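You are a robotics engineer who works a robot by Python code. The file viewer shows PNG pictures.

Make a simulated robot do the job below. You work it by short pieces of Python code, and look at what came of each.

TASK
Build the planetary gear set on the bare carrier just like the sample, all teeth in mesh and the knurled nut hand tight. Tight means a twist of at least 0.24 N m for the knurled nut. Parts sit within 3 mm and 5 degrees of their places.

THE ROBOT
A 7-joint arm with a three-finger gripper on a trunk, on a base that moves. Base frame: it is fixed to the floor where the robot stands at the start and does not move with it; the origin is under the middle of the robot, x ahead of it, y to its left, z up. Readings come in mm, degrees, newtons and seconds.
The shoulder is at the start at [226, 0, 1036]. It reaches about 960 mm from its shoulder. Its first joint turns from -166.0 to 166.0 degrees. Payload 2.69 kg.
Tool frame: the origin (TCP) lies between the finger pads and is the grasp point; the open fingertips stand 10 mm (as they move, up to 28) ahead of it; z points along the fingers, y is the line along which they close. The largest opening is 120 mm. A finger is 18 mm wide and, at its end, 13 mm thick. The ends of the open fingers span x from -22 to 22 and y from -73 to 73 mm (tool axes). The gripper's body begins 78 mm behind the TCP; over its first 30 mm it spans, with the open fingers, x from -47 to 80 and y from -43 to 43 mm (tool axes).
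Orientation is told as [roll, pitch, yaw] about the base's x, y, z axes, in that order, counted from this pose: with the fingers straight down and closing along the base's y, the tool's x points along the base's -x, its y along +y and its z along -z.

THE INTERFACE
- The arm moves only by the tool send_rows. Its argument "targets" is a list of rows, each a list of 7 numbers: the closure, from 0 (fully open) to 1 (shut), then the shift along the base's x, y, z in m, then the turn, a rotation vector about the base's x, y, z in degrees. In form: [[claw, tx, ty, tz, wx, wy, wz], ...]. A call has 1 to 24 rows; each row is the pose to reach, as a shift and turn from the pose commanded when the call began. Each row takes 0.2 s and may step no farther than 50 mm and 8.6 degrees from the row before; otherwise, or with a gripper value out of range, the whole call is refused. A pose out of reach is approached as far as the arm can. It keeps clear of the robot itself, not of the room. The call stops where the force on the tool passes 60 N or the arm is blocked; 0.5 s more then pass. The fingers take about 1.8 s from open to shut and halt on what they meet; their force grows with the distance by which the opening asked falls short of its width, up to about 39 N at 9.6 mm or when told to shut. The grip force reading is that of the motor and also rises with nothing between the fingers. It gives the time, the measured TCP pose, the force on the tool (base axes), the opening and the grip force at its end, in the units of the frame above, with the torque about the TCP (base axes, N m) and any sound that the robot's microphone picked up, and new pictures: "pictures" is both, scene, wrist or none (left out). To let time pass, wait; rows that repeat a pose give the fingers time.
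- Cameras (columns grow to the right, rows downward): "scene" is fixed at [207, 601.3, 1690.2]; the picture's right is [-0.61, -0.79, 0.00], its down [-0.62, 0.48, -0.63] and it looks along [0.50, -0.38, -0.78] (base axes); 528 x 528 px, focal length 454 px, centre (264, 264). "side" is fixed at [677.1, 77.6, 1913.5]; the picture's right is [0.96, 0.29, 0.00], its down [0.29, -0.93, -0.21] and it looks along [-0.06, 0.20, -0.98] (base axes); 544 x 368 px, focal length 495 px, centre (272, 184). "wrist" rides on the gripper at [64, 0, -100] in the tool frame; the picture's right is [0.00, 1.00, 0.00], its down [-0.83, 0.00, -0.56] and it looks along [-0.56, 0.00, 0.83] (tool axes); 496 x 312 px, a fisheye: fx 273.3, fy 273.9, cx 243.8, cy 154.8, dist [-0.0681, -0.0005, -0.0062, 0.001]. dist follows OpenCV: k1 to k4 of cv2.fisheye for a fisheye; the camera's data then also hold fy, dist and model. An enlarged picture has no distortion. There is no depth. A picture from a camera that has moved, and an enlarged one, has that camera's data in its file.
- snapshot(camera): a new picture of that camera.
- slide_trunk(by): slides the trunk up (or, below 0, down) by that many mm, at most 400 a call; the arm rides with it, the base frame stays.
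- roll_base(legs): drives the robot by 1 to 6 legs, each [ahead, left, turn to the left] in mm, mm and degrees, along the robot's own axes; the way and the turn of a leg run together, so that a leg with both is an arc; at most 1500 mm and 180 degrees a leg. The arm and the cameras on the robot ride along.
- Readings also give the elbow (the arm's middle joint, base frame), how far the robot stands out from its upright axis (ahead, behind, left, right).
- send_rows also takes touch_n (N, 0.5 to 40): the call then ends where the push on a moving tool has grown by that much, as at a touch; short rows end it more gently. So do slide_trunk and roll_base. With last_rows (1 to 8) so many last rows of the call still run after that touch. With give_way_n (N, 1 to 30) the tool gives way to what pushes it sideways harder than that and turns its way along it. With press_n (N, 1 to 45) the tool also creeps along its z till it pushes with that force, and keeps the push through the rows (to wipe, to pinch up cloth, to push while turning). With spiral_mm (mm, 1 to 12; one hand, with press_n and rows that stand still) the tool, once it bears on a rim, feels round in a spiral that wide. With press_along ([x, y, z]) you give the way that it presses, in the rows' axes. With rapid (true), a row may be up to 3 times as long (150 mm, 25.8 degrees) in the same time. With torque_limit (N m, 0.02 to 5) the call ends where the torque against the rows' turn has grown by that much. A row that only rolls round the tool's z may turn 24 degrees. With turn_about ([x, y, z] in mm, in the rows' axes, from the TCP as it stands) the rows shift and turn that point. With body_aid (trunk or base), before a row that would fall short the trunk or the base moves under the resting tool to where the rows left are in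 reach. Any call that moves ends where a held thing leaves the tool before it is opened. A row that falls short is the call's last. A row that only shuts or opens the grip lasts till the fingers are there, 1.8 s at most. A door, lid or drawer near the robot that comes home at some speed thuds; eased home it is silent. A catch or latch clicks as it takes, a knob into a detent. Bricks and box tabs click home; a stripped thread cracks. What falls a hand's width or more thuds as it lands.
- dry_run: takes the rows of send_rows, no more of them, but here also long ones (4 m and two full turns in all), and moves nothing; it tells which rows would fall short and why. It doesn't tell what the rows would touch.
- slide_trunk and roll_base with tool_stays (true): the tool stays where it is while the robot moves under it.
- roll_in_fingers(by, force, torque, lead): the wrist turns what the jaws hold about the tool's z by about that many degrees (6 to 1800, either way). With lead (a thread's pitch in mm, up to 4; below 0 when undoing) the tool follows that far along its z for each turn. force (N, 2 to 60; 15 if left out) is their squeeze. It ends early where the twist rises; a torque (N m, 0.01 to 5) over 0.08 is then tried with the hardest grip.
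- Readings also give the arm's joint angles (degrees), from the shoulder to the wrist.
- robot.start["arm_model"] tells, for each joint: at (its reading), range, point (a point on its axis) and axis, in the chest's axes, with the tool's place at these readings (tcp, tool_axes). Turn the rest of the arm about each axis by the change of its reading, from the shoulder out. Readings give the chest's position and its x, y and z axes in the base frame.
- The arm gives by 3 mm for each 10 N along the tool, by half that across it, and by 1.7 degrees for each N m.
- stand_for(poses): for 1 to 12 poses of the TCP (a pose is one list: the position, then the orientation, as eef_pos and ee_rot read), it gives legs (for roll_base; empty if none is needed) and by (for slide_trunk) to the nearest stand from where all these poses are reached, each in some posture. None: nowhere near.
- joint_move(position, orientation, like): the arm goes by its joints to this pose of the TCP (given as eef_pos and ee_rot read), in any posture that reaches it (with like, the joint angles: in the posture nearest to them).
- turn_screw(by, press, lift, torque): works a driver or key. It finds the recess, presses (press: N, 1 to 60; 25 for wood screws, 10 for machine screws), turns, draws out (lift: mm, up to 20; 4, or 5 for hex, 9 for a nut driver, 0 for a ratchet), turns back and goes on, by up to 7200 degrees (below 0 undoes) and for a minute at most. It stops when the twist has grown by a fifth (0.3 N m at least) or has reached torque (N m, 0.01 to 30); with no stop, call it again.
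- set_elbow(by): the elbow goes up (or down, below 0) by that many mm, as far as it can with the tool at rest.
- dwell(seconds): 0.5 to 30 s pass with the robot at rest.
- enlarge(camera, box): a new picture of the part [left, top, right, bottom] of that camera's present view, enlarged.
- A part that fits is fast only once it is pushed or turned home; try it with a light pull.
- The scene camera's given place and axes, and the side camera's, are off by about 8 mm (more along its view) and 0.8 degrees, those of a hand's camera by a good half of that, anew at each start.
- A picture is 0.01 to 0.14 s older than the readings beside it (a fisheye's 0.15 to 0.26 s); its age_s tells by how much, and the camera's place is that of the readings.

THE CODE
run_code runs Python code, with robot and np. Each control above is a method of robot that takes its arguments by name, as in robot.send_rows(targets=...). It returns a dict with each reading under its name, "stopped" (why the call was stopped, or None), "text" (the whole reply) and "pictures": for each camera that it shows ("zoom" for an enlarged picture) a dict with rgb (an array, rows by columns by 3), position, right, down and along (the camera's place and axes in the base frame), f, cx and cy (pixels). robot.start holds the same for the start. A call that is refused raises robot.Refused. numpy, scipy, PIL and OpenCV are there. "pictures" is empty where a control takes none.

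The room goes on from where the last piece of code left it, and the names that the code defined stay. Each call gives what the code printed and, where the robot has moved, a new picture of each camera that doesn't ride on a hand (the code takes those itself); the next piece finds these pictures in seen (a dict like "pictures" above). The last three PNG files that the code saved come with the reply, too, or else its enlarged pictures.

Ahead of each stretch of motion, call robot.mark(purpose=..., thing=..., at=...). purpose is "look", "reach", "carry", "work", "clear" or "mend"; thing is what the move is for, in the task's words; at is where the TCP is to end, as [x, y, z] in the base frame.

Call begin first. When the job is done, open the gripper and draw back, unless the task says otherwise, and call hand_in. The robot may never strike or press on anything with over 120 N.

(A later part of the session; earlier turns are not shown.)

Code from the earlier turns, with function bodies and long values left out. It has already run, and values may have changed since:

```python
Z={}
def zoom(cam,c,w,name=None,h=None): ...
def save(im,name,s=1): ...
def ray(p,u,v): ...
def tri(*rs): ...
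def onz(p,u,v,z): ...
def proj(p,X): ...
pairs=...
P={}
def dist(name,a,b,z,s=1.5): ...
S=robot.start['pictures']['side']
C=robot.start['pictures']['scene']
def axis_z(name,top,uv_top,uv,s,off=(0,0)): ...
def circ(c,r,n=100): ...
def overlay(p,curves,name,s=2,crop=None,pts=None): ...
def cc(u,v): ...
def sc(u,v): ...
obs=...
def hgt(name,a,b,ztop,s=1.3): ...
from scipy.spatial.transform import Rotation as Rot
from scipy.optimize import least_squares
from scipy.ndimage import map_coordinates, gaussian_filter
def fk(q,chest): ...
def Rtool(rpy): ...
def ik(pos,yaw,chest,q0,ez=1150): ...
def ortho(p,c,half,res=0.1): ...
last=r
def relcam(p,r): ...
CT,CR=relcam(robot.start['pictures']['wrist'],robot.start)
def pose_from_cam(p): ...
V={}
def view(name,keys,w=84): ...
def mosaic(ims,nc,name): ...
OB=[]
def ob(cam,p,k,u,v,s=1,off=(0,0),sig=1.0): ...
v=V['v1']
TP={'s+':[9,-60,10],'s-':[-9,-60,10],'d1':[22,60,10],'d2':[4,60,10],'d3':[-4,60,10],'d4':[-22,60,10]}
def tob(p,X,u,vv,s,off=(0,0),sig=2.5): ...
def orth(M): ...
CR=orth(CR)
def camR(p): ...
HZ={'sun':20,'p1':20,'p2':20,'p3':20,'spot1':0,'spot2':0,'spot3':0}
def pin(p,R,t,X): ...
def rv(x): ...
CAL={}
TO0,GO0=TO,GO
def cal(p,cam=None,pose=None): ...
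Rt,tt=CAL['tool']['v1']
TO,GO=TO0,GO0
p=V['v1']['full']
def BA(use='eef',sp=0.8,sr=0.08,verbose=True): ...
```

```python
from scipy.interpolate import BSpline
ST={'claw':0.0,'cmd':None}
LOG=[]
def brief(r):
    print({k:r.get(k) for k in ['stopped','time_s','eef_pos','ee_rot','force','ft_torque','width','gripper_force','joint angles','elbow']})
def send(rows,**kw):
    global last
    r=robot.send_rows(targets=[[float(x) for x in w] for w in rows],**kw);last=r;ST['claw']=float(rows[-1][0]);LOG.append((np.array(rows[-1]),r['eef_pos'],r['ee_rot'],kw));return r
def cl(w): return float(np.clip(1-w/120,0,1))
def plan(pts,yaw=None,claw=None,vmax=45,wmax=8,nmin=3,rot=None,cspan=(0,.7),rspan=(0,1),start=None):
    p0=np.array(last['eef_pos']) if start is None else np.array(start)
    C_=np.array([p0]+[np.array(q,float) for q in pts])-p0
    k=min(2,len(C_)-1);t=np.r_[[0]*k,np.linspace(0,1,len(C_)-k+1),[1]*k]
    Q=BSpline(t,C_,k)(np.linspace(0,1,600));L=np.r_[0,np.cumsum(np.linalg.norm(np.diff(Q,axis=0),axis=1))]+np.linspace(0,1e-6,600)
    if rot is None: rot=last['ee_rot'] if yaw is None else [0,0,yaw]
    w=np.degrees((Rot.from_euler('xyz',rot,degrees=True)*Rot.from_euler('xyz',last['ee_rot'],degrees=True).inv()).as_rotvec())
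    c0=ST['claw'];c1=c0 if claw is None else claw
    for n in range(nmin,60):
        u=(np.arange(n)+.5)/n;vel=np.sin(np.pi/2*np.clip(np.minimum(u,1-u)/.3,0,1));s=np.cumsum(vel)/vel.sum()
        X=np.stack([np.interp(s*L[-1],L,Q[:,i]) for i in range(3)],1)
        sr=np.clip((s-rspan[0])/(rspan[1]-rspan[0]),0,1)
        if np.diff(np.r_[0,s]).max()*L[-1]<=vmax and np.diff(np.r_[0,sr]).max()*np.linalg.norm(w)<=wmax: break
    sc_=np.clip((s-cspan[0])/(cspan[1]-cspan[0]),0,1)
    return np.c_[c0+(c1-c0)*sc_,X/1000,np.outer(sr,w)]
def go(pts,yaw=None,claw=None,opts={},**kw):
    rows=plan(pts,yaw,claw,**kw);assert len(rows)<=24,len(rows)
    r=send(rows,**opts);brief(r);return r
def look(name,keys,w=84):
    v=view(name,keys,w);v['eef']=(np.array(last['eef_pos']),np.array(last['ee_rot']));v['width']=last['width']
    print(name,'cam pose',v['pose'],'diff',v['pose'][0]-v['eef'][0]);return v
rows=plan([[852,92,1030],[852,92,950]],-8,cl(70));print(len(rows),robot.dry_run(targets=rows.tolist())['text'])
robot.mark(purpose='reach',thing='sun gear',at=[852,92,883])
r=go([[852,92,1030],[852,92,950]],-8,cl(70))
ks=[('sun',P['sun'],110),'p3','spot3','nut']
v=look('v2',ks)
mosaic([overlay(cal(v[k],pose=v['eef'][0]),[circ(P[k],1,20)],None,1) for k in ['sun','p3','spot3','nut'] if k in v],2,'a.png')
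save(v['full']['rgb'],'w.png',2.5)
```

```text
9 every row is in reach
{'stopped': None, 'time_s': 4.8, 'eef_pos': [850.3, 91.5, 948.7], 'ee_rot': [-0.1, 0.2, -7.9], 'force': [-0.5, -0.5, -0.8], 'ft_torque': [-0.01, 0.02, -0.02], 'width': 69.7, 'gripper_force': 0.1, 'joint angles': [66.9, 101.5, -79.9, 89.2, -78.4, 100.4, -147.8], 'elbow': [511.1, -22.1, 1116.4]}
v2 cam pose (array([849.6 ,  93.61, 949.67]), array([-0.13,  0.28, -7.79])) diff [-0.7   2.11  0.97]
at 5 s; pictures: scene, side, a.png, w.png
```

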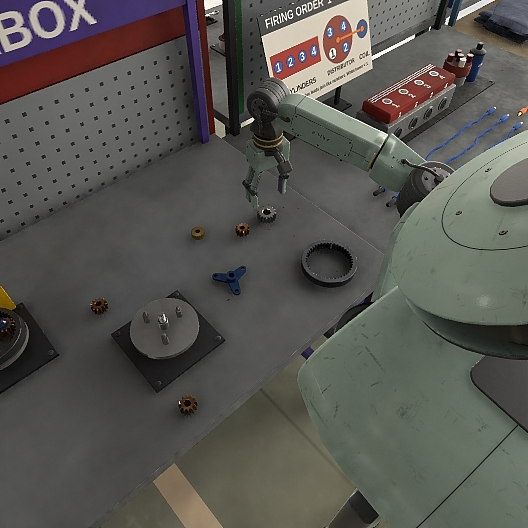

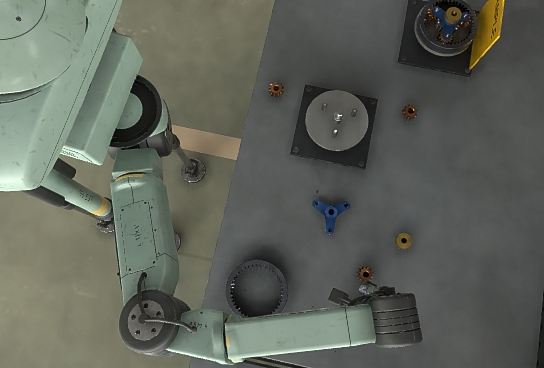

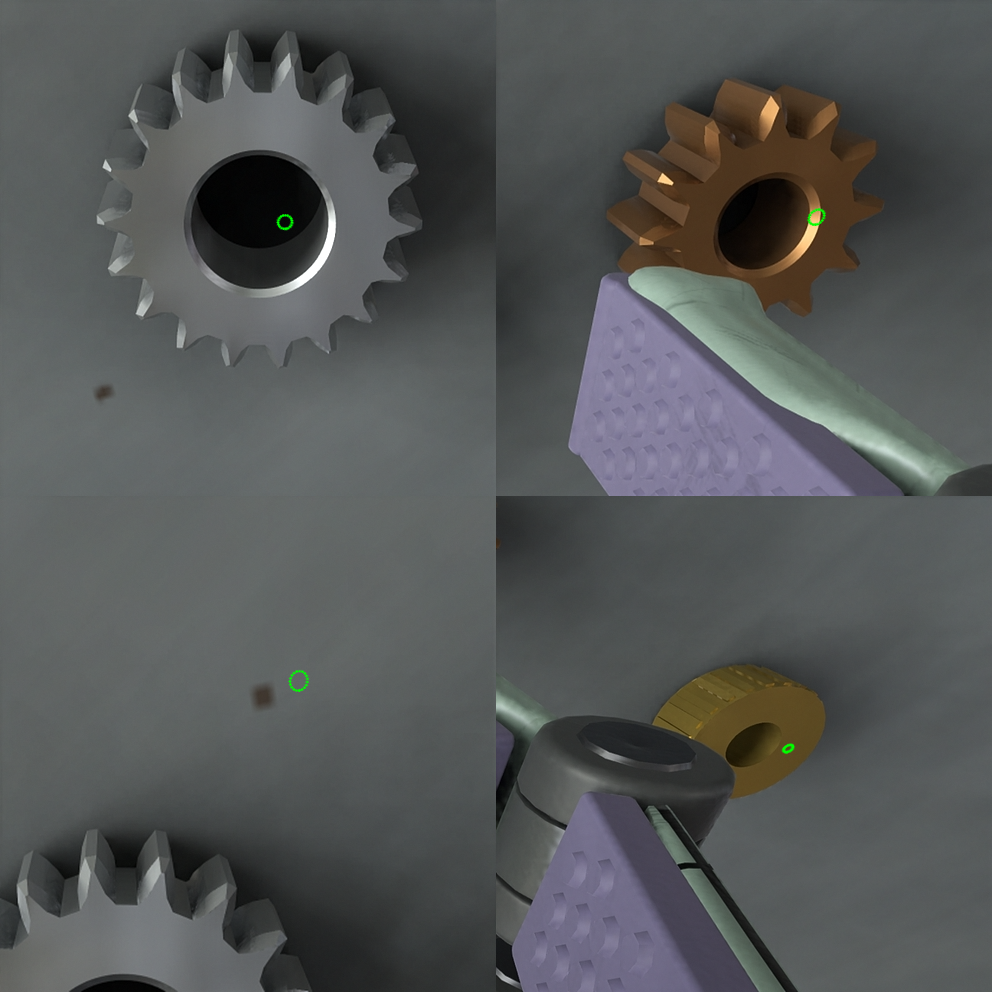

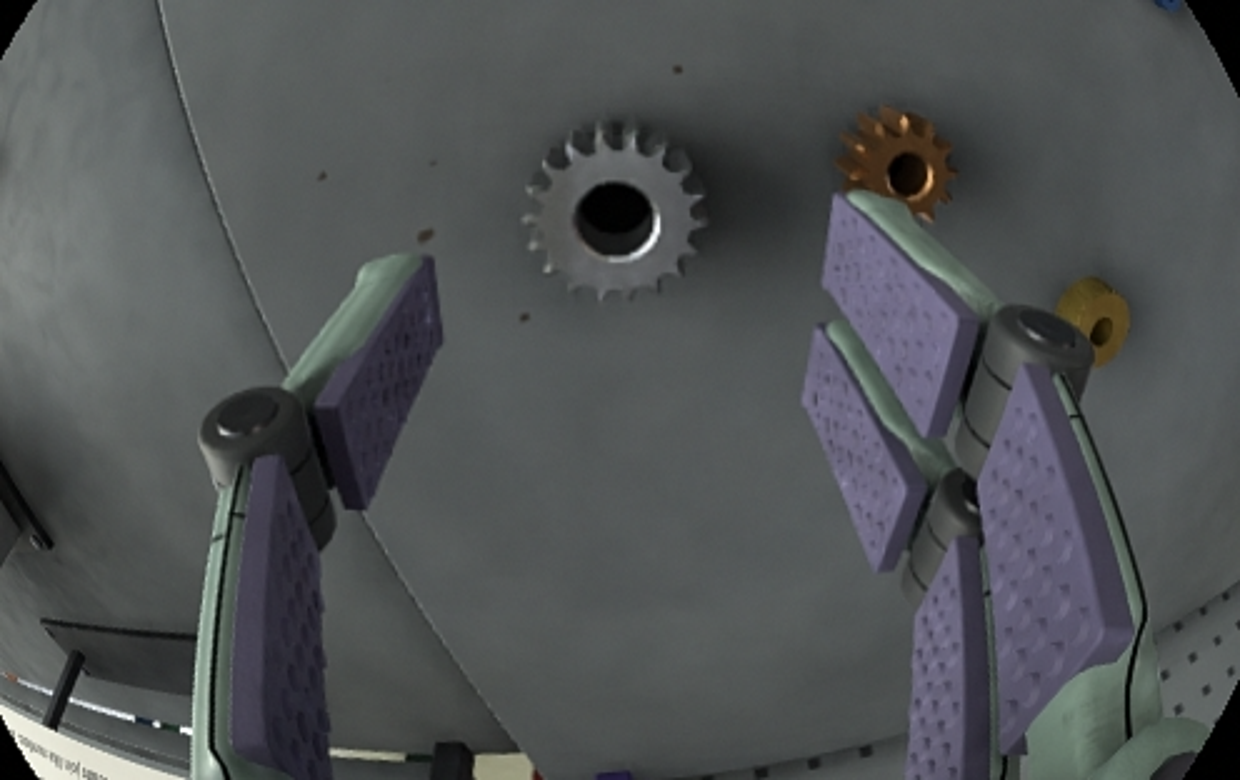

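```python
v=V['v2']
ob('v2',v['sun'],'sun',260,225.5,sig=1.5);ob('v2',v['p3'],'p3',767,225.5,off=(496,0),sig=1.5);ob('v2',v['spot3'],'spot3',263,696,off=(0,496),sig=1.5);ob('v2',v['nut'],'nut',753,745.5,off=(496,496),sig=1.5)
BA(sp=1.0)
b=zoom('wrist',(150,150),120);c=zoom('wrist',(355,150),160);v['fL']=b;v['fR']=c
save(np.hstack([b['rgb'],c['rgb']]),'b.png',1.7)
a=zoom('scene',(266,195),88,'c_f2');save(a['rgb'],'a.png',2)
```

```text
cost 24.603123954774382 n 76 table 845.6441136488803 1.7976182981033542
scene [-0.07  1.2  -1.51 -0.16  0.37  0.09] side [-3.86 -3.72  2.87  0.17  0.06 -0.09]
wrist [ 52.86  -3.19 -84.91] [0.47 0.92 0.31] [0.41 0.49 0.43 0.16 0.16 0.17]
v1 [-0.59 -0.89 -0.88 -0.02  0.04 -0.01]
v2 [ 0.69  0.94  0.9   0.02 -0.01 -0.01]
Abase [665.91 486.04 896.6 ] [1.59 2.24 2.16]
Ash [665.58 485.77 917.81] [1.45 2.18 1.67]
base [699.97 470.17 896.8 ] [1.57 2.15 2.17]
nut [910.   262.85 858.68] [1.57 1.31 1.88]
p1 [548.81 514.09 865.62] [1.7  2.41 1.81]
p2 [854.62 550.71 865.59] [1.91 2.54 1.83]
p3 [848.86 170.82 865.52] [1.28 1.02 1.79]
pinA [665.89 485.79 927.09] [1.43 2.17 1.59]
pinB [730.8  491.39 927.1 ] [1.47 2.19 1.59]
pinC [702.86 432.42 927.09] [1.31 1.9  1.59]
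ring [640.82  69.92 862.72] [1.2  1.28 2.35]
rivNE [768.03 550.45 855.72] [1.84 2.56 2.38]
rivSE [619.98 537.97 855.43] [1.75 2.52 2.34]
shoulder [699.79 469.87 916.77] [1.39 2.08 1.67]
spi [744.95 276.19 863.53] [1.11 1.24 1.85]
spot1 [704.1  315.32 845.79] [1.13 1.41 1.82]
spot2 [615.47  65.96 845.66] [1.01 1.12 1.81]
spot3 [818.98 110.93 845.68] [1.15 0.97 1.82]
stud [699.82 469.84 943.15] [1.39 2.08 1.54]
sun [855.52  89.14 865.65] [1.32 1.01 1.81]
TO [ 1.23  0.57  0.92 -0.37 -0.52 -0.09 -0.07 -0.46 -0.04  0.15  0.31 -0.2   1.23 -1.39  1.99 -1.1 ]
at 5 s; pictures: b.png, a.png
```

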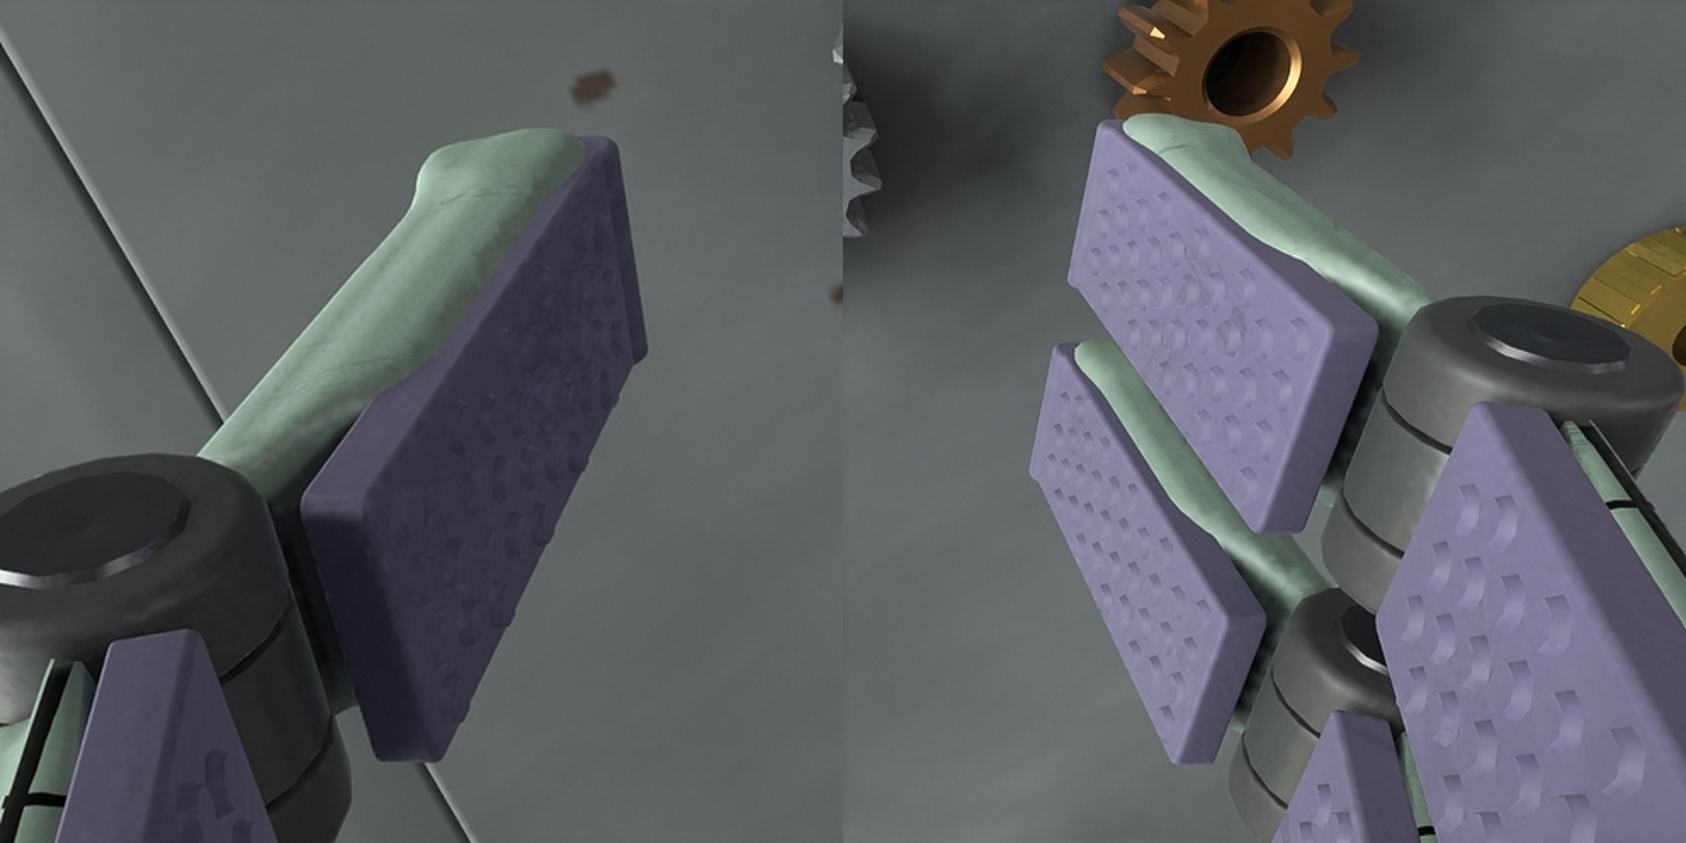

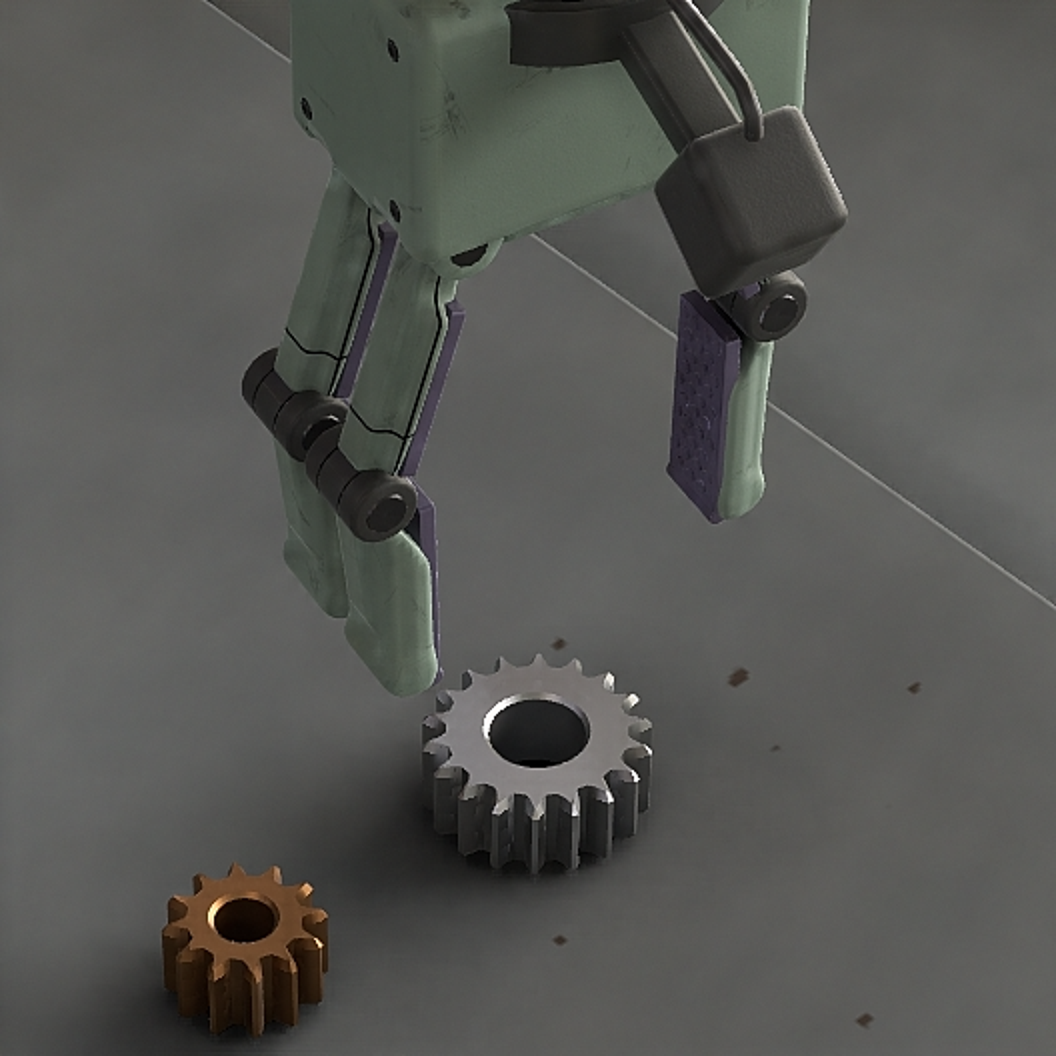

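```python
def tray(p,u,vv):
    d=CAL['cr']@np.array([(u-p['cx'])/p['f'],(vv-p['cy'])/p['f'],1]);return CAL['ct'],d/np.linalg.norm(d)
def tplane(p,u,vv,ax,val):
    o,d=tray(p,u,vv);return o+d*(val-o[ax])/d[ax]
def us(u,vv,s,off=(0,0)): return (u-off[0]+.5)/s-.5,(vv-off[1]+.5)/s-.5
F2=[(v['fL'],us(617,138,1.7),9,-1),(v['fL'],us(649,357,1.7),-9,-1),(v['fR'],us(1099,120,1.7,(843,0)),22,1),(v['fR'],us(1067,283,1.7,(843,0)),4,1),(v['fR'],us(1054,344,1.7,(843,0)),-4,1),(v['fR'],us(1028,474,1.7,(843,0)),-22,1)]
for p,uv,x,sg in F2: print(tplane(p,*uv,0,x),tplane(p,*uv,1,sg*35))
Rt,tt=CAL['tool']['v2']
for uv,x in [((714,523),9),((666,473),-9),((444,680),22)]:
    o,d=ray(cal(Z['c_f2'],'scene'),*us(*uv,2));o=Rt.T@(o-tt);d=Rt.T@d;print(o+d*(x-o[0])/d[0])
print('sun in tool',Rt.T@(P['sun']-tt))
# pad's upper end
print(tplane(v['fL'],*us(364,495,1.7),0,9),tplane(v['fR'],*us(1335,326,1.7,(843,0)),0,22))
def tcam(p):
    q=dict(p);R=CAL['cr'];q.update(position=CAL['ct'],right=R[:,0],down=R[:,1],along=R[:,2]);return q
save(ortho(cal(v['sun'],'v2'),P['sun'],28,0.0625),'a.png')
```

```text
[  9.   -35.26  25.86] [  9.35 -35.    24.97]
[ -9.   -35.09  24.92] [ -8.82 -35.    24.6 ]
[22.   34.88 25.13] [21.91 35.   25.47]
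[ 4.   34.71 24.8 ] [ 3.62 35.   25.65]
[-4.   34.8  25.49] [-4.3  35.   26.08]
[-22.    34.5   25.01] [-23.    35.    26.47]
[  9.   -35.96  28.84]
[ -9.   -35.22  28.97]
[22.   34.99 28.42]
sun in tool [-5.34 -2.48 83.93]
[  9.   -36.83 -20.94] [ 22.    36.43 -22.27]
at 5 s; pictures: a.png
```

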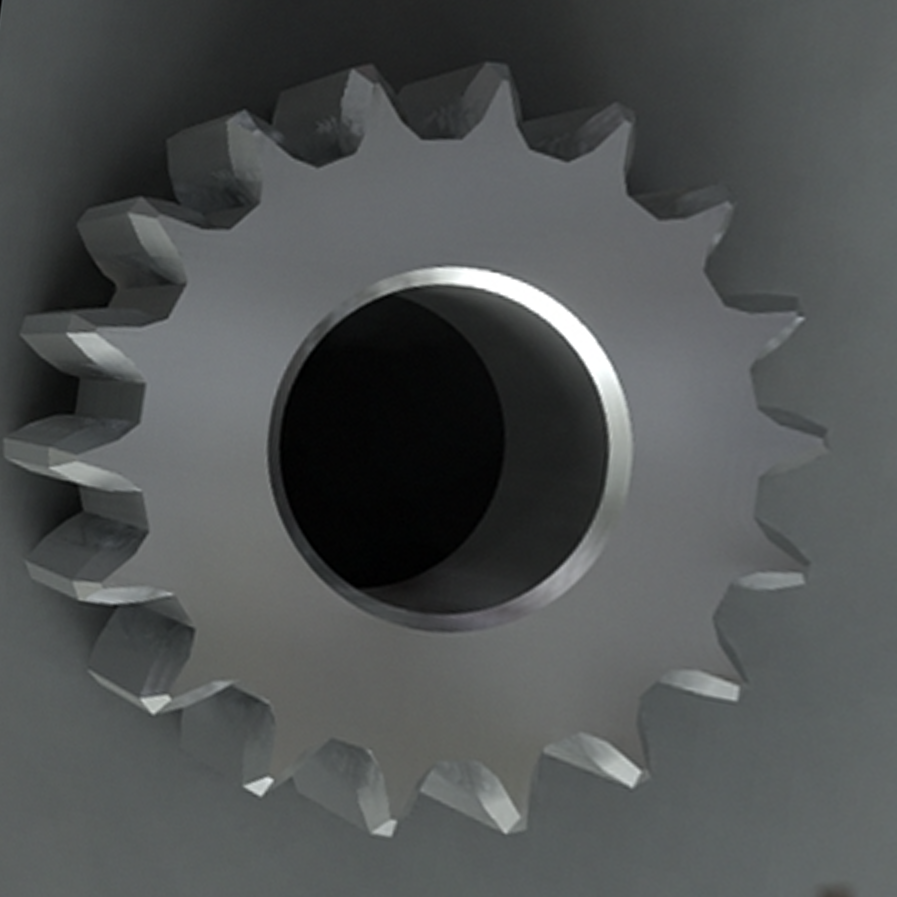

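```python
for p,uv,x,sg in F2: TO.append((p,np.array([x,sg*34.9,25.2]),*uv,2.5))
for uv,x,sg in [((714,523),9,-1),((666,473),-9,-1),((444,680),22,1)]: GO.append(('scene',Z['c_f2'],'v2',[x,sg*34.9,25.2],*us(*uv,2),2.5))
BA(sp=1.0)
Rt,tt=CAL['tool']['v2'];print('sun in tool',Rt.T@(P['sun']-tt))
```

```text
cost 30.077618715723776 n 94 table 847.6430827421535 1.5773208795962286
scene [ 1.53 -1.16 -3.83 -0.17  0.34  0.14] side [-3.91 -3.86 -0.53  0.21  0.05 -0.05]
wrist [ 52.89  -3.32 -84.89] [0.38 0.88 0.26] [0.35 0.41 0.35 0.15 0.16 0.15]
v1 [-0.11 -1.23 -0.97 -0.05  0.05 -0.01]
v2 [ 0.2   1.35  1.01  0.05 -0.03 -0.02]
Abase [665.8  484.5  898.35] [1.46 2.08 2.02]
Ash [665.47 484.22 919.44] [1.3  2.02 1.51]
base [699.71 468.73 898.57] [1.43 2.01 2.03]
nut [908.95 262.53 860.49] [1.39 1.32 1.71]
p1 [549.23 512.32 867.6 ] [1.55 2.21 1.59]
p2 [853.56 549.   867.59] [1.69 2.35 1.61]
p3 [848.05 170.82 867.46] [1.13 1.08 1.58]
pinA [665.77 484.24 928.68] [1.28 2.01 1.43]
pinB [730.37 489.87 928.7 ] [1.31 2.03 1.44]
pinC [702.62 431.15 928.68] [1.18 1.78 1.43]
ring [641.15  70.39 864.75] [1.14 1.31 2.18]
rivNE [767.39 548.68 857.74] [1.66 2.37 2.2 ]
rivSE [620.06 536.14 857.42] [1.6  2.32 2.17]
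shoulder [699.53 468.42 918.42] [1.24 1.94 1.51]
spi [744.63 275.69 865.48] [1.   1.24 1.65]
spot1 [703.96 314.62 847.8 ] [1.02 1.37 1.61]
spot2 [615.98  66.44 847.67] [0.93 1.13 1.59]
spot3 [818.44 111.39 847.7 ] [1.03 1.05 1.6 ]
stud [699.56 468.4  944.67] [1.24 1.93 1.39]
sun [854.62  89.77 867.68] [1.15 1.08 1.59]
TO [ 0.96  0.43  0.66 -0.48 -0.72 -0.14 -0.29 -0.55 -0.26  0.06  0.08 -0.32  0.31  0.55  0.39 -0.62 -0.21 -0.16 -0.04 -0.47  0.12  0.14  0.42 -0.35
  1.59 -1.11  2.3  -0.87 -0.74 -1.22 -0.15 -1.61 -0.15 -1.22]
sun in tool [-4.88 -2.37 82.01]
at 5 s; pictures: none, as the robot has not moved
```

```python
def tgt(d): return np.array(last['eef_pos'])+Rtool(last['ee_rot'])@np.array(d,float)
T=tgt([-4.9,-3.0,68.5]);print(T)
robot.mark(purpose='reach',thing='sun gear',at=T.round(1).tolist())
r=go([T+[0,0,35],T],-8.6,cl(62),vmax=25)
v=look('v3',[('sun',P['sun'],170),'spot3'])
mosaic([overlay(cal(v[k],pose=v['eef'][0]),[circ(P[k],1,20)],None,1.5) for k in ['sun','spot3'] if k in v],2,'a.png')
save(v['full']['rgb'],'w.png',2.5)
a=zoom('scene',(266,205),88,'c_f3');save(a['rgb'],'b.png',2)
```

```text
[854.49  87.77 880.19]
{'stopped': None, 'time_s': 6.0, 'eef_pos': [854.2, 87.1, 882.1], 'ee_rot': [0.0, -0.3, -8.8], 'force': [0.5, -0.2, 0.4], 'ft_torque': [0.02, 0.02, 0.06], 'width': 62.3, 'gripper_force': 0.0, 'joint angles': [67.7, 96.5, -84.7, 91.5, -83.5, 94.8, -146.6], 'elbow': [513.8, -29.7, 1080.1]}
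v3 cam pose (array([854.16,  88.03, 881.63]), array([ 0.  , -0.29, -8.81])) diff [-0.04  0.93 -0.47]
at 6 s; pictures: scene, side, a.png, w.png, b.png
```

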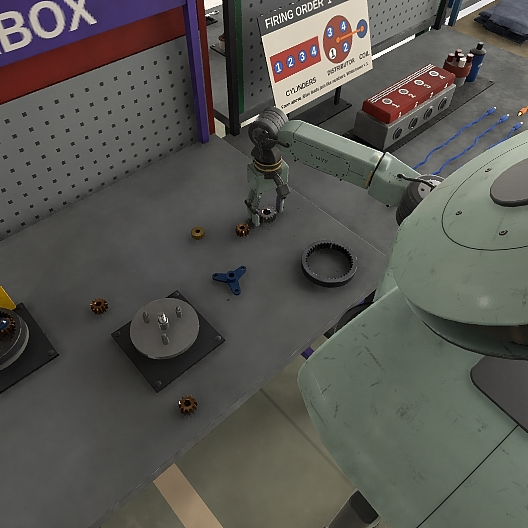

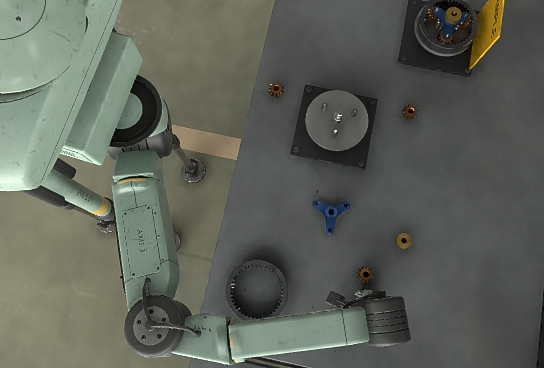

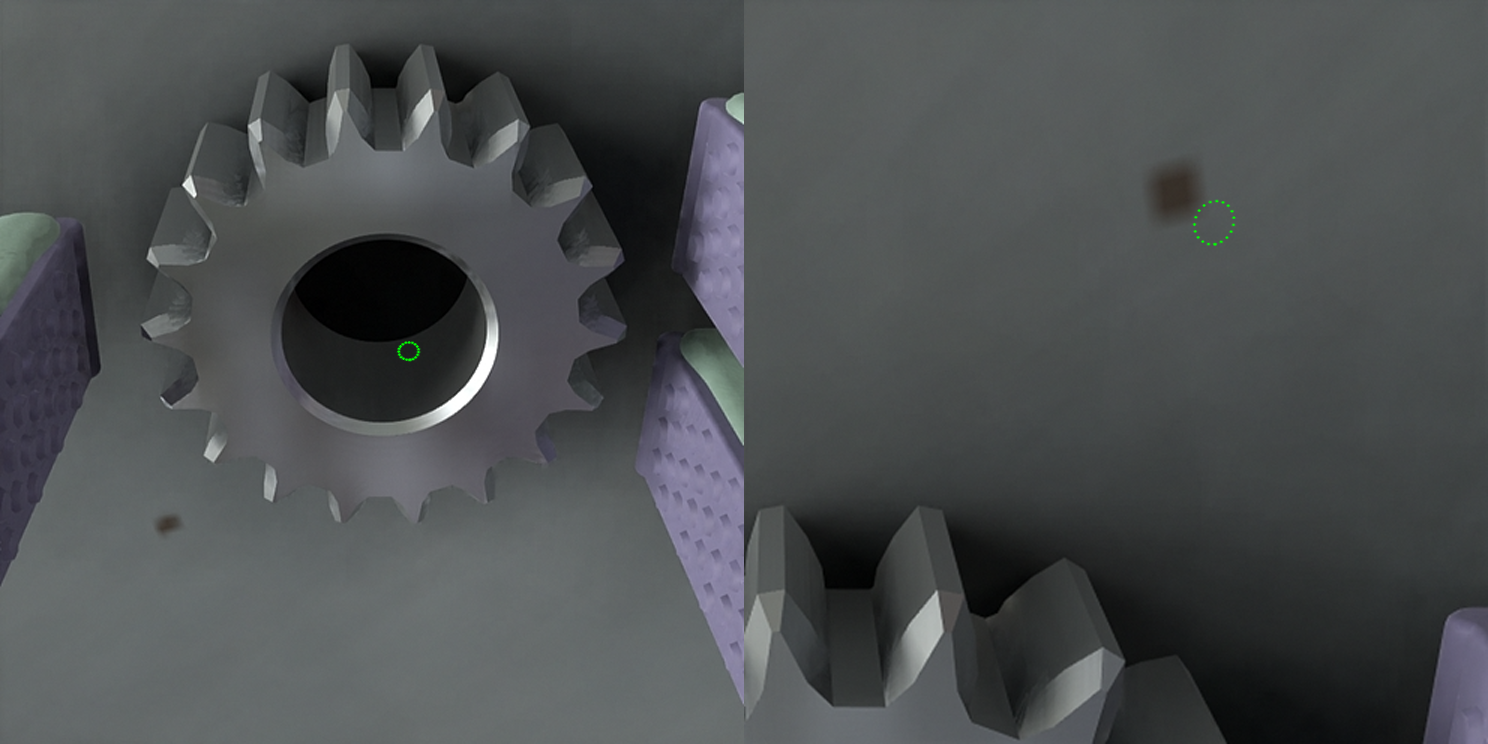

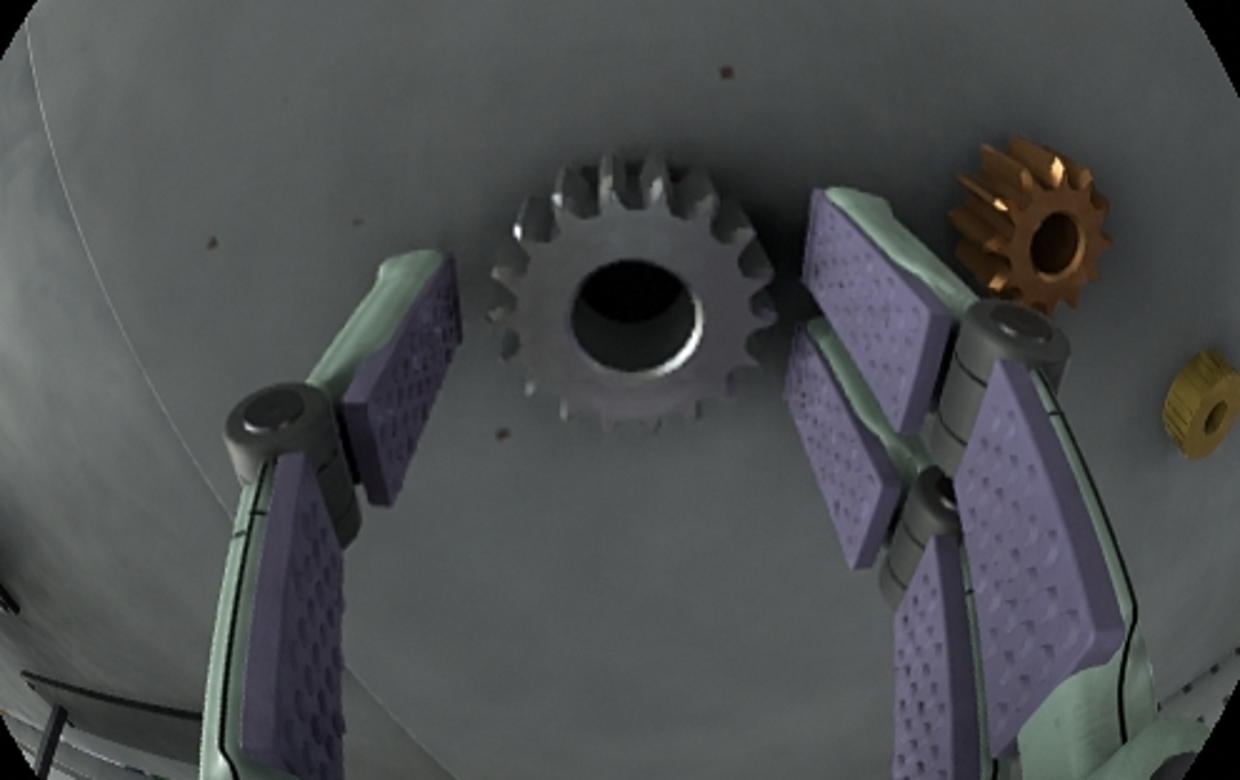

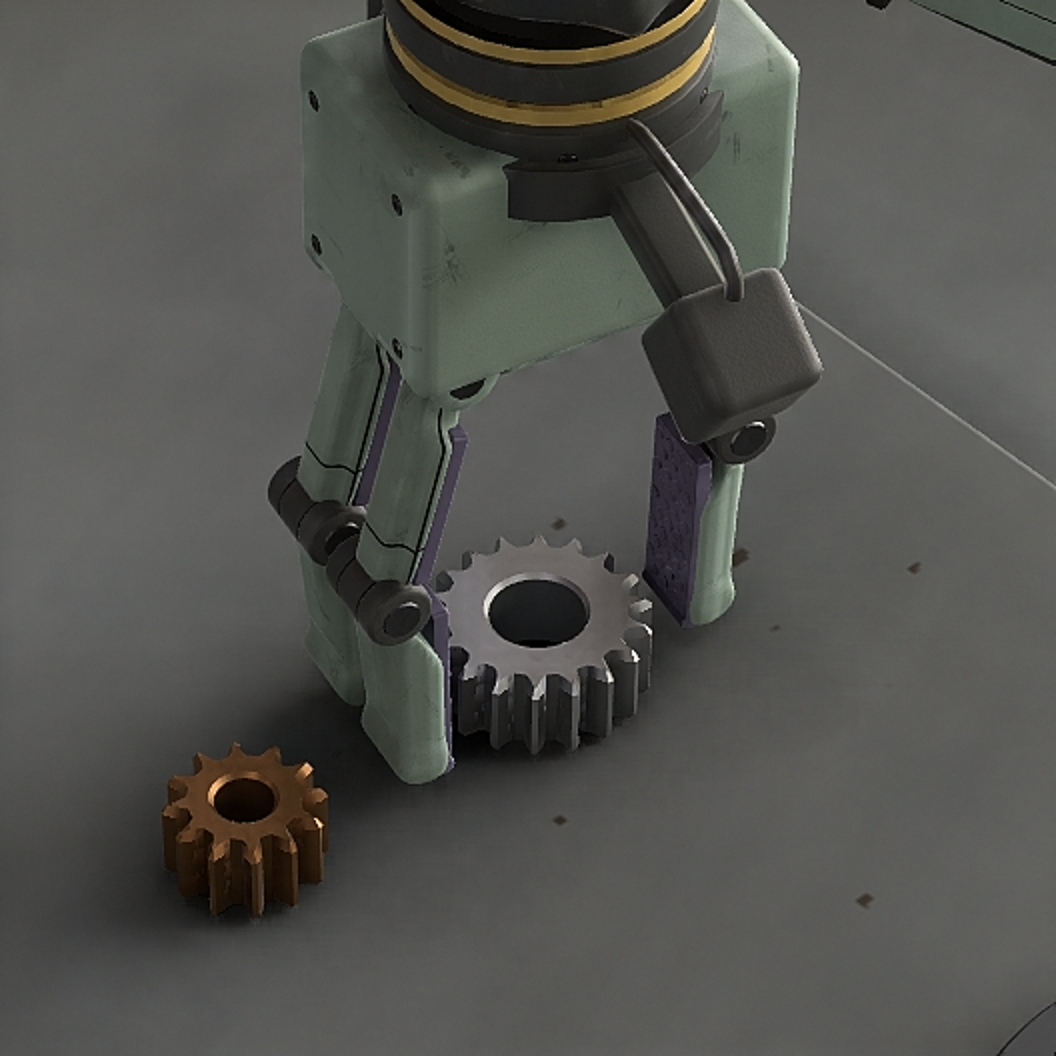

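```python
from scipy.optimize import minimize
def fitc(p,c,r,span=1.5,dr=0.3,arc=(0,360),fixr=False,h=0.12,sign=0):
    im=gaussian_filter(np.log(p['rgb'].astype(float)+12),(0.8,0.8,0))
    t=np.radians(np.linspace(*arc,120));cs=np.stack([np.cos(t),np.sin(t),0*t],1)
    def score(x):
        cc_=np.array([x[0],x[1],c[2]]);rr=r if fixr else x[2]
        uv=proj(p,np.vstack([cc_+cs*(rr-h),cc_+cs*(rr+h)]))
        a=np.stack([map_coordinates(im[...,k],[uv[:,1],uv[:,0]],order=1,mode='nearest') for k in range(3)],1)
        d=a[120:]-a[:120]
        g=np.linalg.norm(d,axis=1) if not sign else np.maximum(0,sign*d.sum(1)/1.7)
        return -np.mean(g/(g+0.12))+max(0,abs(rr-r)-dr)
    g=np.arange(-span,span+.01,max(0.15,span/10))
    cand=sorted([(score([c[0]+a,c[1]+b,r+e]),c[0]+a,c[1]+b,r+e) for a in g for b in g for e in ([0] if fixr else [-dr*.7,0,dr*.7])])[:3]
    best=min([minimize(score,x[1:],method='Nelder-Mead',options={'initial_simplex':np.array(x[1:])+np.vstack([np.zeros(3),np.eye(3)*.1]),'xatol':.005,'fatol':1e-5}) for x in cand],key=lambda s:s.fun)
    return np.array([best.x[0],best.x[1],c[2]]),(r if fixr else best.x[2]),-best.fun
q2=cal(V['v2']['sun'],'v2');c2=fitc(q2,P['sun'],11.3);print(c2)
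q3=tcam(v['sun']);c0=tplane(v['sun'],*us(384,338,1.5),2,15);c3=fitc(q3,c0,11.3);print(c3,'z from size',(15+84.9)*c2[1]/c3[1]-84.9)
v['p3']=zoom('wrist',(422,97),110);v['nut']=zoom('wrist',(466,165),60)
q4=tcam(v['p3'])
mosaic([overlay(q2,[circ(*c2[:2],40)],None,1.5),overlay(q3,[circ(*c3[:2],40)],None,1.5),overlay(q4,[],None,1.5),overlay(v['nut'],[],None,1.5)],2,'a.png')
```

```text
(array([854.65,  89.77, 867.68]), np.float64(11.284519366116026), np.float64(0.7273382723185817))
(array([ 0.97,  0.27, 15.  ]), np.float64(11.396286656461719), np.float64(0.7006436290142655)) z from size 14.020246450258966
at 6 s; pictures: a.png
```

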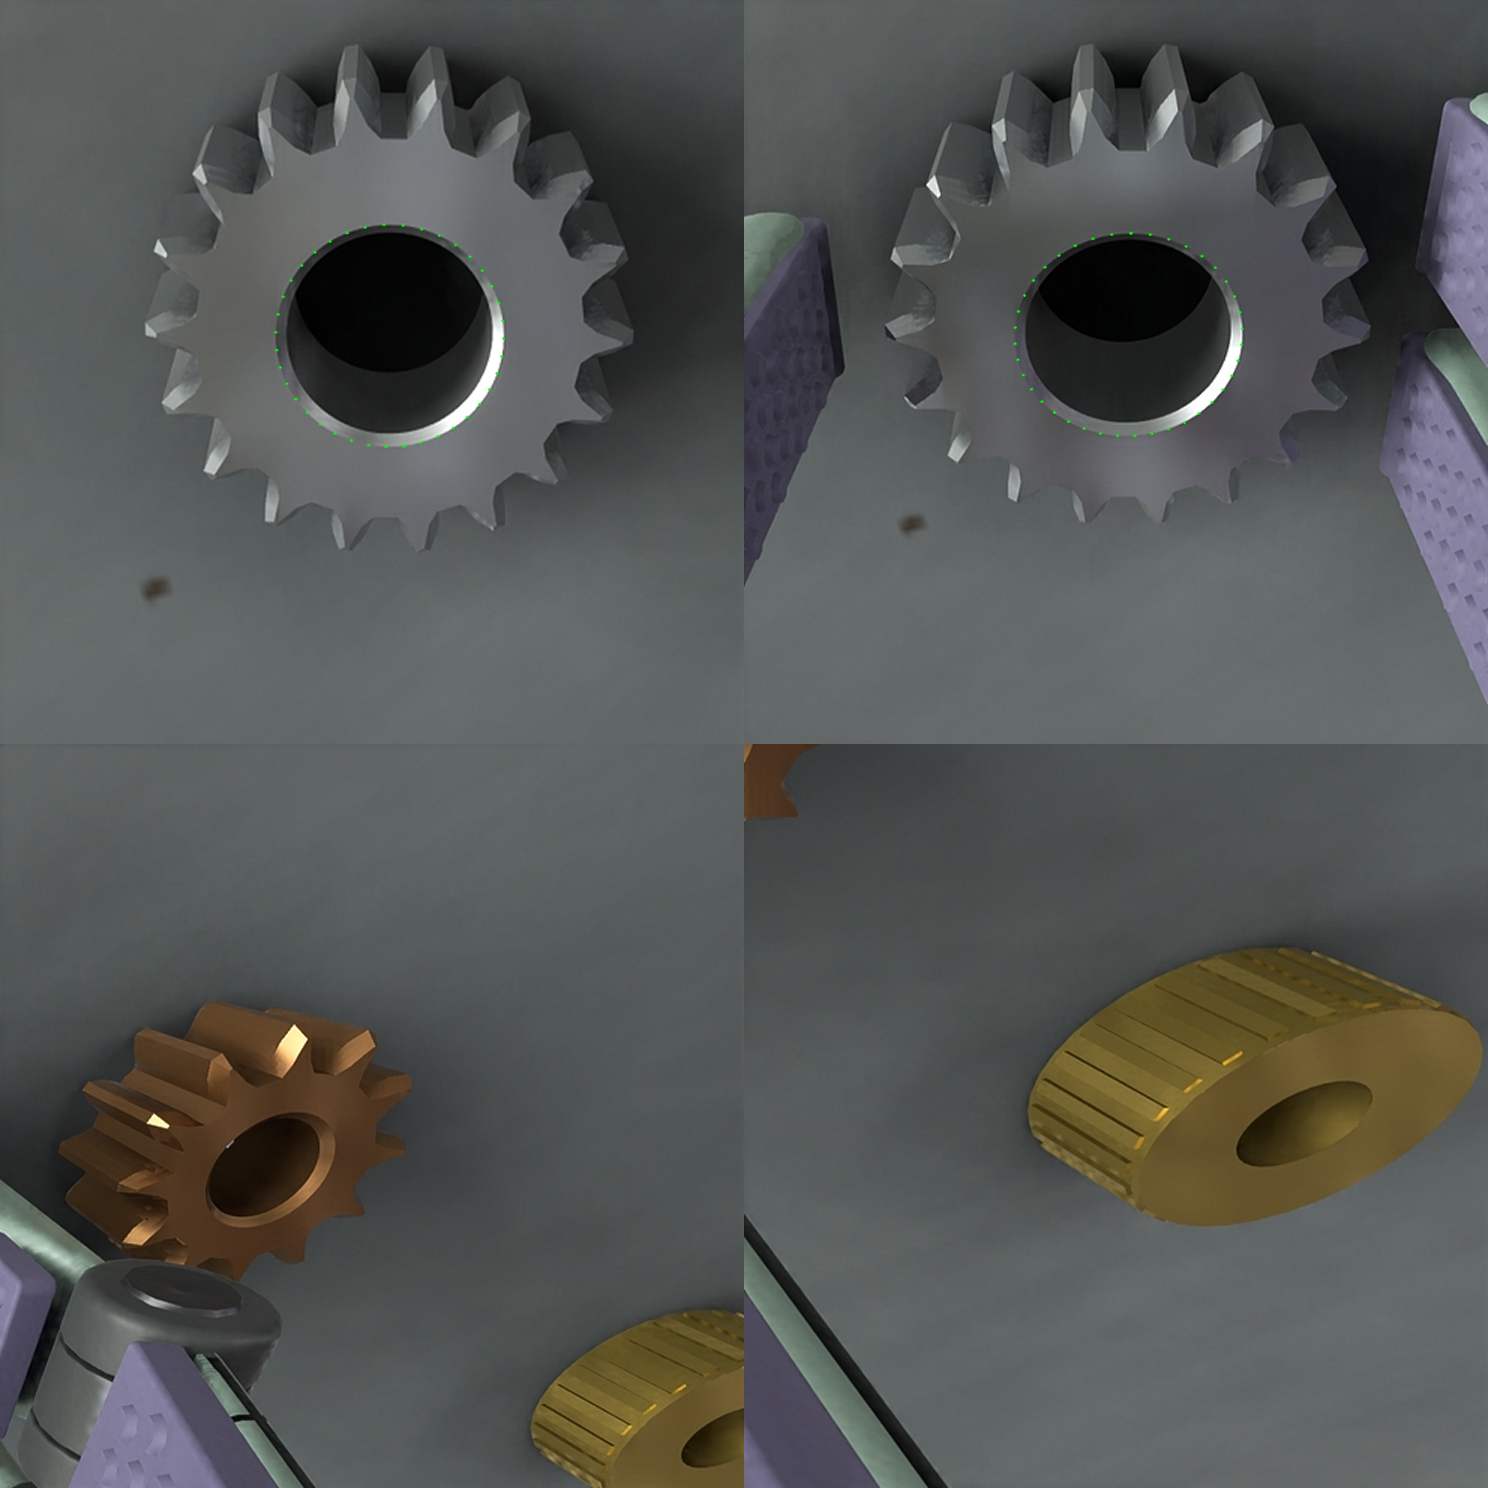

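```python
OB.append(('v3',v['sun'],'sun',*proj(q3,c3[0])[0],1.0))
ob('v3',v['spot3'],'spot3',1175,191,1.5,(744,0),sig=3)
c4=fitc(q4,tplane(v['p3'],*us(271.5,1171.5,1.5,(0,744)),2,14),7.4);print(c4)
OB.append(('v3',v['p3'],'p3',*proj(q4,c4[0])[0],1.0))
q5=tcam(v['nut']);c5=fitc(q5,tplane(v['nut'],*us(1304,1124,1.5,(744,744)),2,20),6.);print(c5,fitc(q5,c5[0],15.3))
OB.append(('v3',v['nut'],'nut',*proj(q5,c5[0])[0],1.5))
BA(sp=1.0)
r=send([[cl(36),0,0,0,0,0,0]]);brief(r)
v=look('g1',[('sun',P['sun'],170)])
q3=tcam(v['sun']);c3=fitc(q3,[1.5,.3,14],11.3);print(c3)
overlay(q3,[circ(*c3[:2],40)],'a.png',2);
```

```text
(array([20.09, 79.19, 14.  ]), np.float64(7.2787981993690245), np.float64(0.7625156013960056))
(array([-24.97, 176.97,  20.  ]), np.float64(6.191387765244549), np.float64(0.7275801033665925)) (array([-24.98, 177.  ,  20.  ]), np.float64(15.599952983722751), np.float64(0.5269444671378369))
cost 32.961363408421235 n 102 table 847.9034648366189 1.1236351306530044
scene [ 2.53 -1.75 -4.67 -0.19  0.36  0.07] side [-3.88 -4.34 -1.6   0.19  0.08 -0.12]
wrist [ 52.81  -3.12 -84.93] [0.45 0.92 0.31] [0.34 0.39 0.34 0.14 0.15 0.15]
v1 [-0.31 -1.78 -0.98 -0.04  0.05 -0.03]
v2 [-0.45  0.43  1.1   0.05 -0.02 -0.04]
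v3 [ 0.89  1.14 -0.05 -0.01 -0.01  0.03]
Abase [665.73 483.23 898.53] [1.4  1.81 1.75]
Ash [665.4  482.96 919.57] [1.24 1.74 1.17]
base [699.57 467.45 898.73] [1.37 1.74 1.76]
nut [908.28 261.27 860.67] [1.1  1.02 1.22]
p1 [549.33 511.14 867.85] [1.47 1.95 1.15]
p2 [853.23 547.4  867.83] [1.53 1.97 1.16]
p3 [847.44 169.74 867.68] [0.88 0.81 1.11]
pinA [665.72 482.99 928.79] [1.22 1.74 1.09]
pinB [730.23 488.53 928.8 ] [1.23 1.72 1.09]
pinC [702.46 429.93 928.79] [1.1  1.52 1.09]
ring [640.64  69.69 865.07] [1.06 1.16 1.92]
rivNE [767.22 547.19 857.93] [1.57 2.02 1.89]
rivSE [620.08 534.84 857.68] [1.54 2.03 1.86]
shoulder [699.41 467.15 918.54] [1.17 1.66 1.16]
spi [744.19 274.62 865.73] [0.87 1.02 1.24]
spot1 [703.62 313.53 848.06] [0.92 1.16 1.16]
spot2 [615.49  65.74 847.94] [0.84 0.96 1.15]
spot3 [817.66 110.49 848.02] [0.8  0.75 1.14]
stud [699.44 467.13 944.75] [1.17 1.65 1.07]
sun [853.83  88.76 867.93] [0.9  0.76 1.14]
res v1 p3 [-2.13  0.63]
TO [ 0.96  0.43  0.67 -0.49 -0.74 -0.22 -0.28 -0.58 -0.24  0.03  0.13 -0.31  0.26  0.58  0.38 -0.6  -0.28 -0.21 -0.07 -0.5   0.11  0.13  0.44 -0.34
  1.4  -1.19  2.08 -0.96 -0.79 -1.22 -0.23 -1.62 -0.22 -1.17]
{'stopped': None, 'time_s': 7.0, 'eef_pos': [854.2, 87.0, 882.2], 'ee_rot': [0.2, -0.4, -8.8], 'force': [0.8, 0.9, 0.3], 'ft_torque': [0.03, 0.0, 0.01], 'width': 48.1, 'gripper_force': 37.3, 'joint angles': [67.7, 96.5, -84.7, 91.5, -83.5, 94.8, -146.7], 'elbow': [513.8, -29.7, 1080.1]}
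g1 cam pose (array([854.12,  87.99, 881.77]), array([ 0.04, -0.32, -8.82])) diff [-0.08  0.99 -0.43]
(array([ 0.62,  1.24, 14.  ]), np.float64(11.076450147171606), np.float64(0.6356783311580402))
at 7 s; pictures: scene, side, a.png
```

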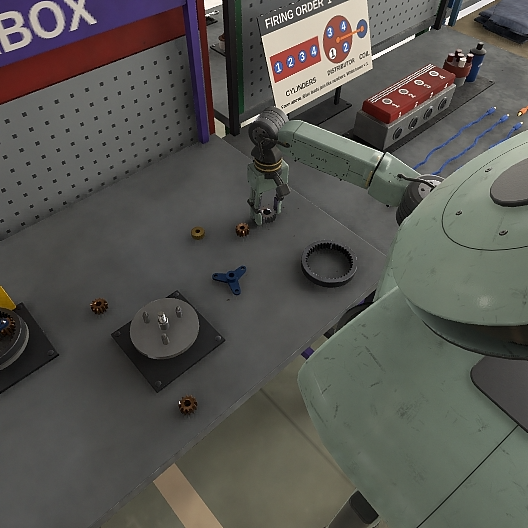

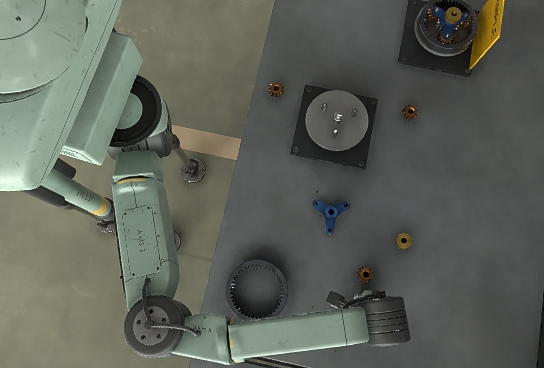

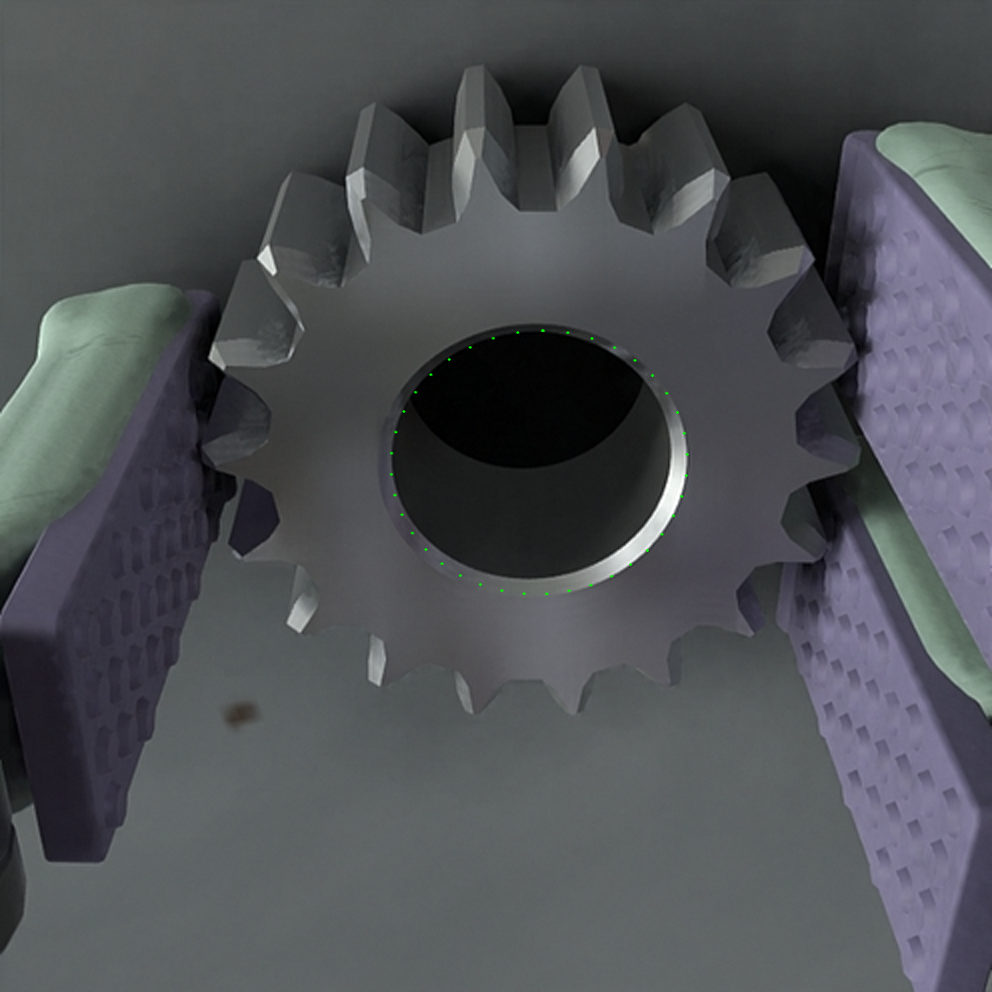

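```python
def tcp_for(X,inhand,yaw): return np.array(X)-Rtool([0,0,yaw])@np.array(inhand,float)
T=tcp_for(P['stud']+[0,0,12],[1.2,.7,34],23.2);print(T)
robot.mark(purpose='carry',thing='sun gear',at=[round(T[0],1),round(T[1],1),949])
p0=np.array(last['eef_pos'])
r=go([p0+[0,0,120],T+[25,-70,12],T],23.2,rspan=(.1,1))
v=look('v4',[('pinA',P['pinA']-[0,0,8],80),('pinC',P['pinC']-[0,0,8],80)])
v['held']=zoom('wrist',(254,128),150);v['wide']=zoom('wrist',(250,100),290)
mosaic([overlay(cal(v[k],pose=v['eef'][0]),[circ(P[j],2.4,12) for j in ['pinA','pinC','stud']],None,1.5) for k in ['pinA','pinC','held','wide'] if k in v],2,'a.png')
```

```text
[700.82 466.96 990.75]
{'stopped': None, 'time_s': 10.3, 'eef_pos': [700.1, 466.9, 991.2], 'ee_rot': [-0.2, 0.4, 23.4], 'force': [0.3, 0.9, -1.9], 'ft_torque': [0.04, 0.02, -0.01], 'width': 48.1, 'gripper_force': 39.5, 'joint angles': [36.7, 112.0, -73.2, 115.7, -62.7, 94.9, -120.0], 'elbow': [630.5, 117.7, 1182.3]}
v4 cam pose (array([699.64, 470.12, 991.35]), array([-0.18,  0.3 , 23.32])) diff [-0.46  3.22  0.15]
at 10 s; pictures: scene, side, a.png
```

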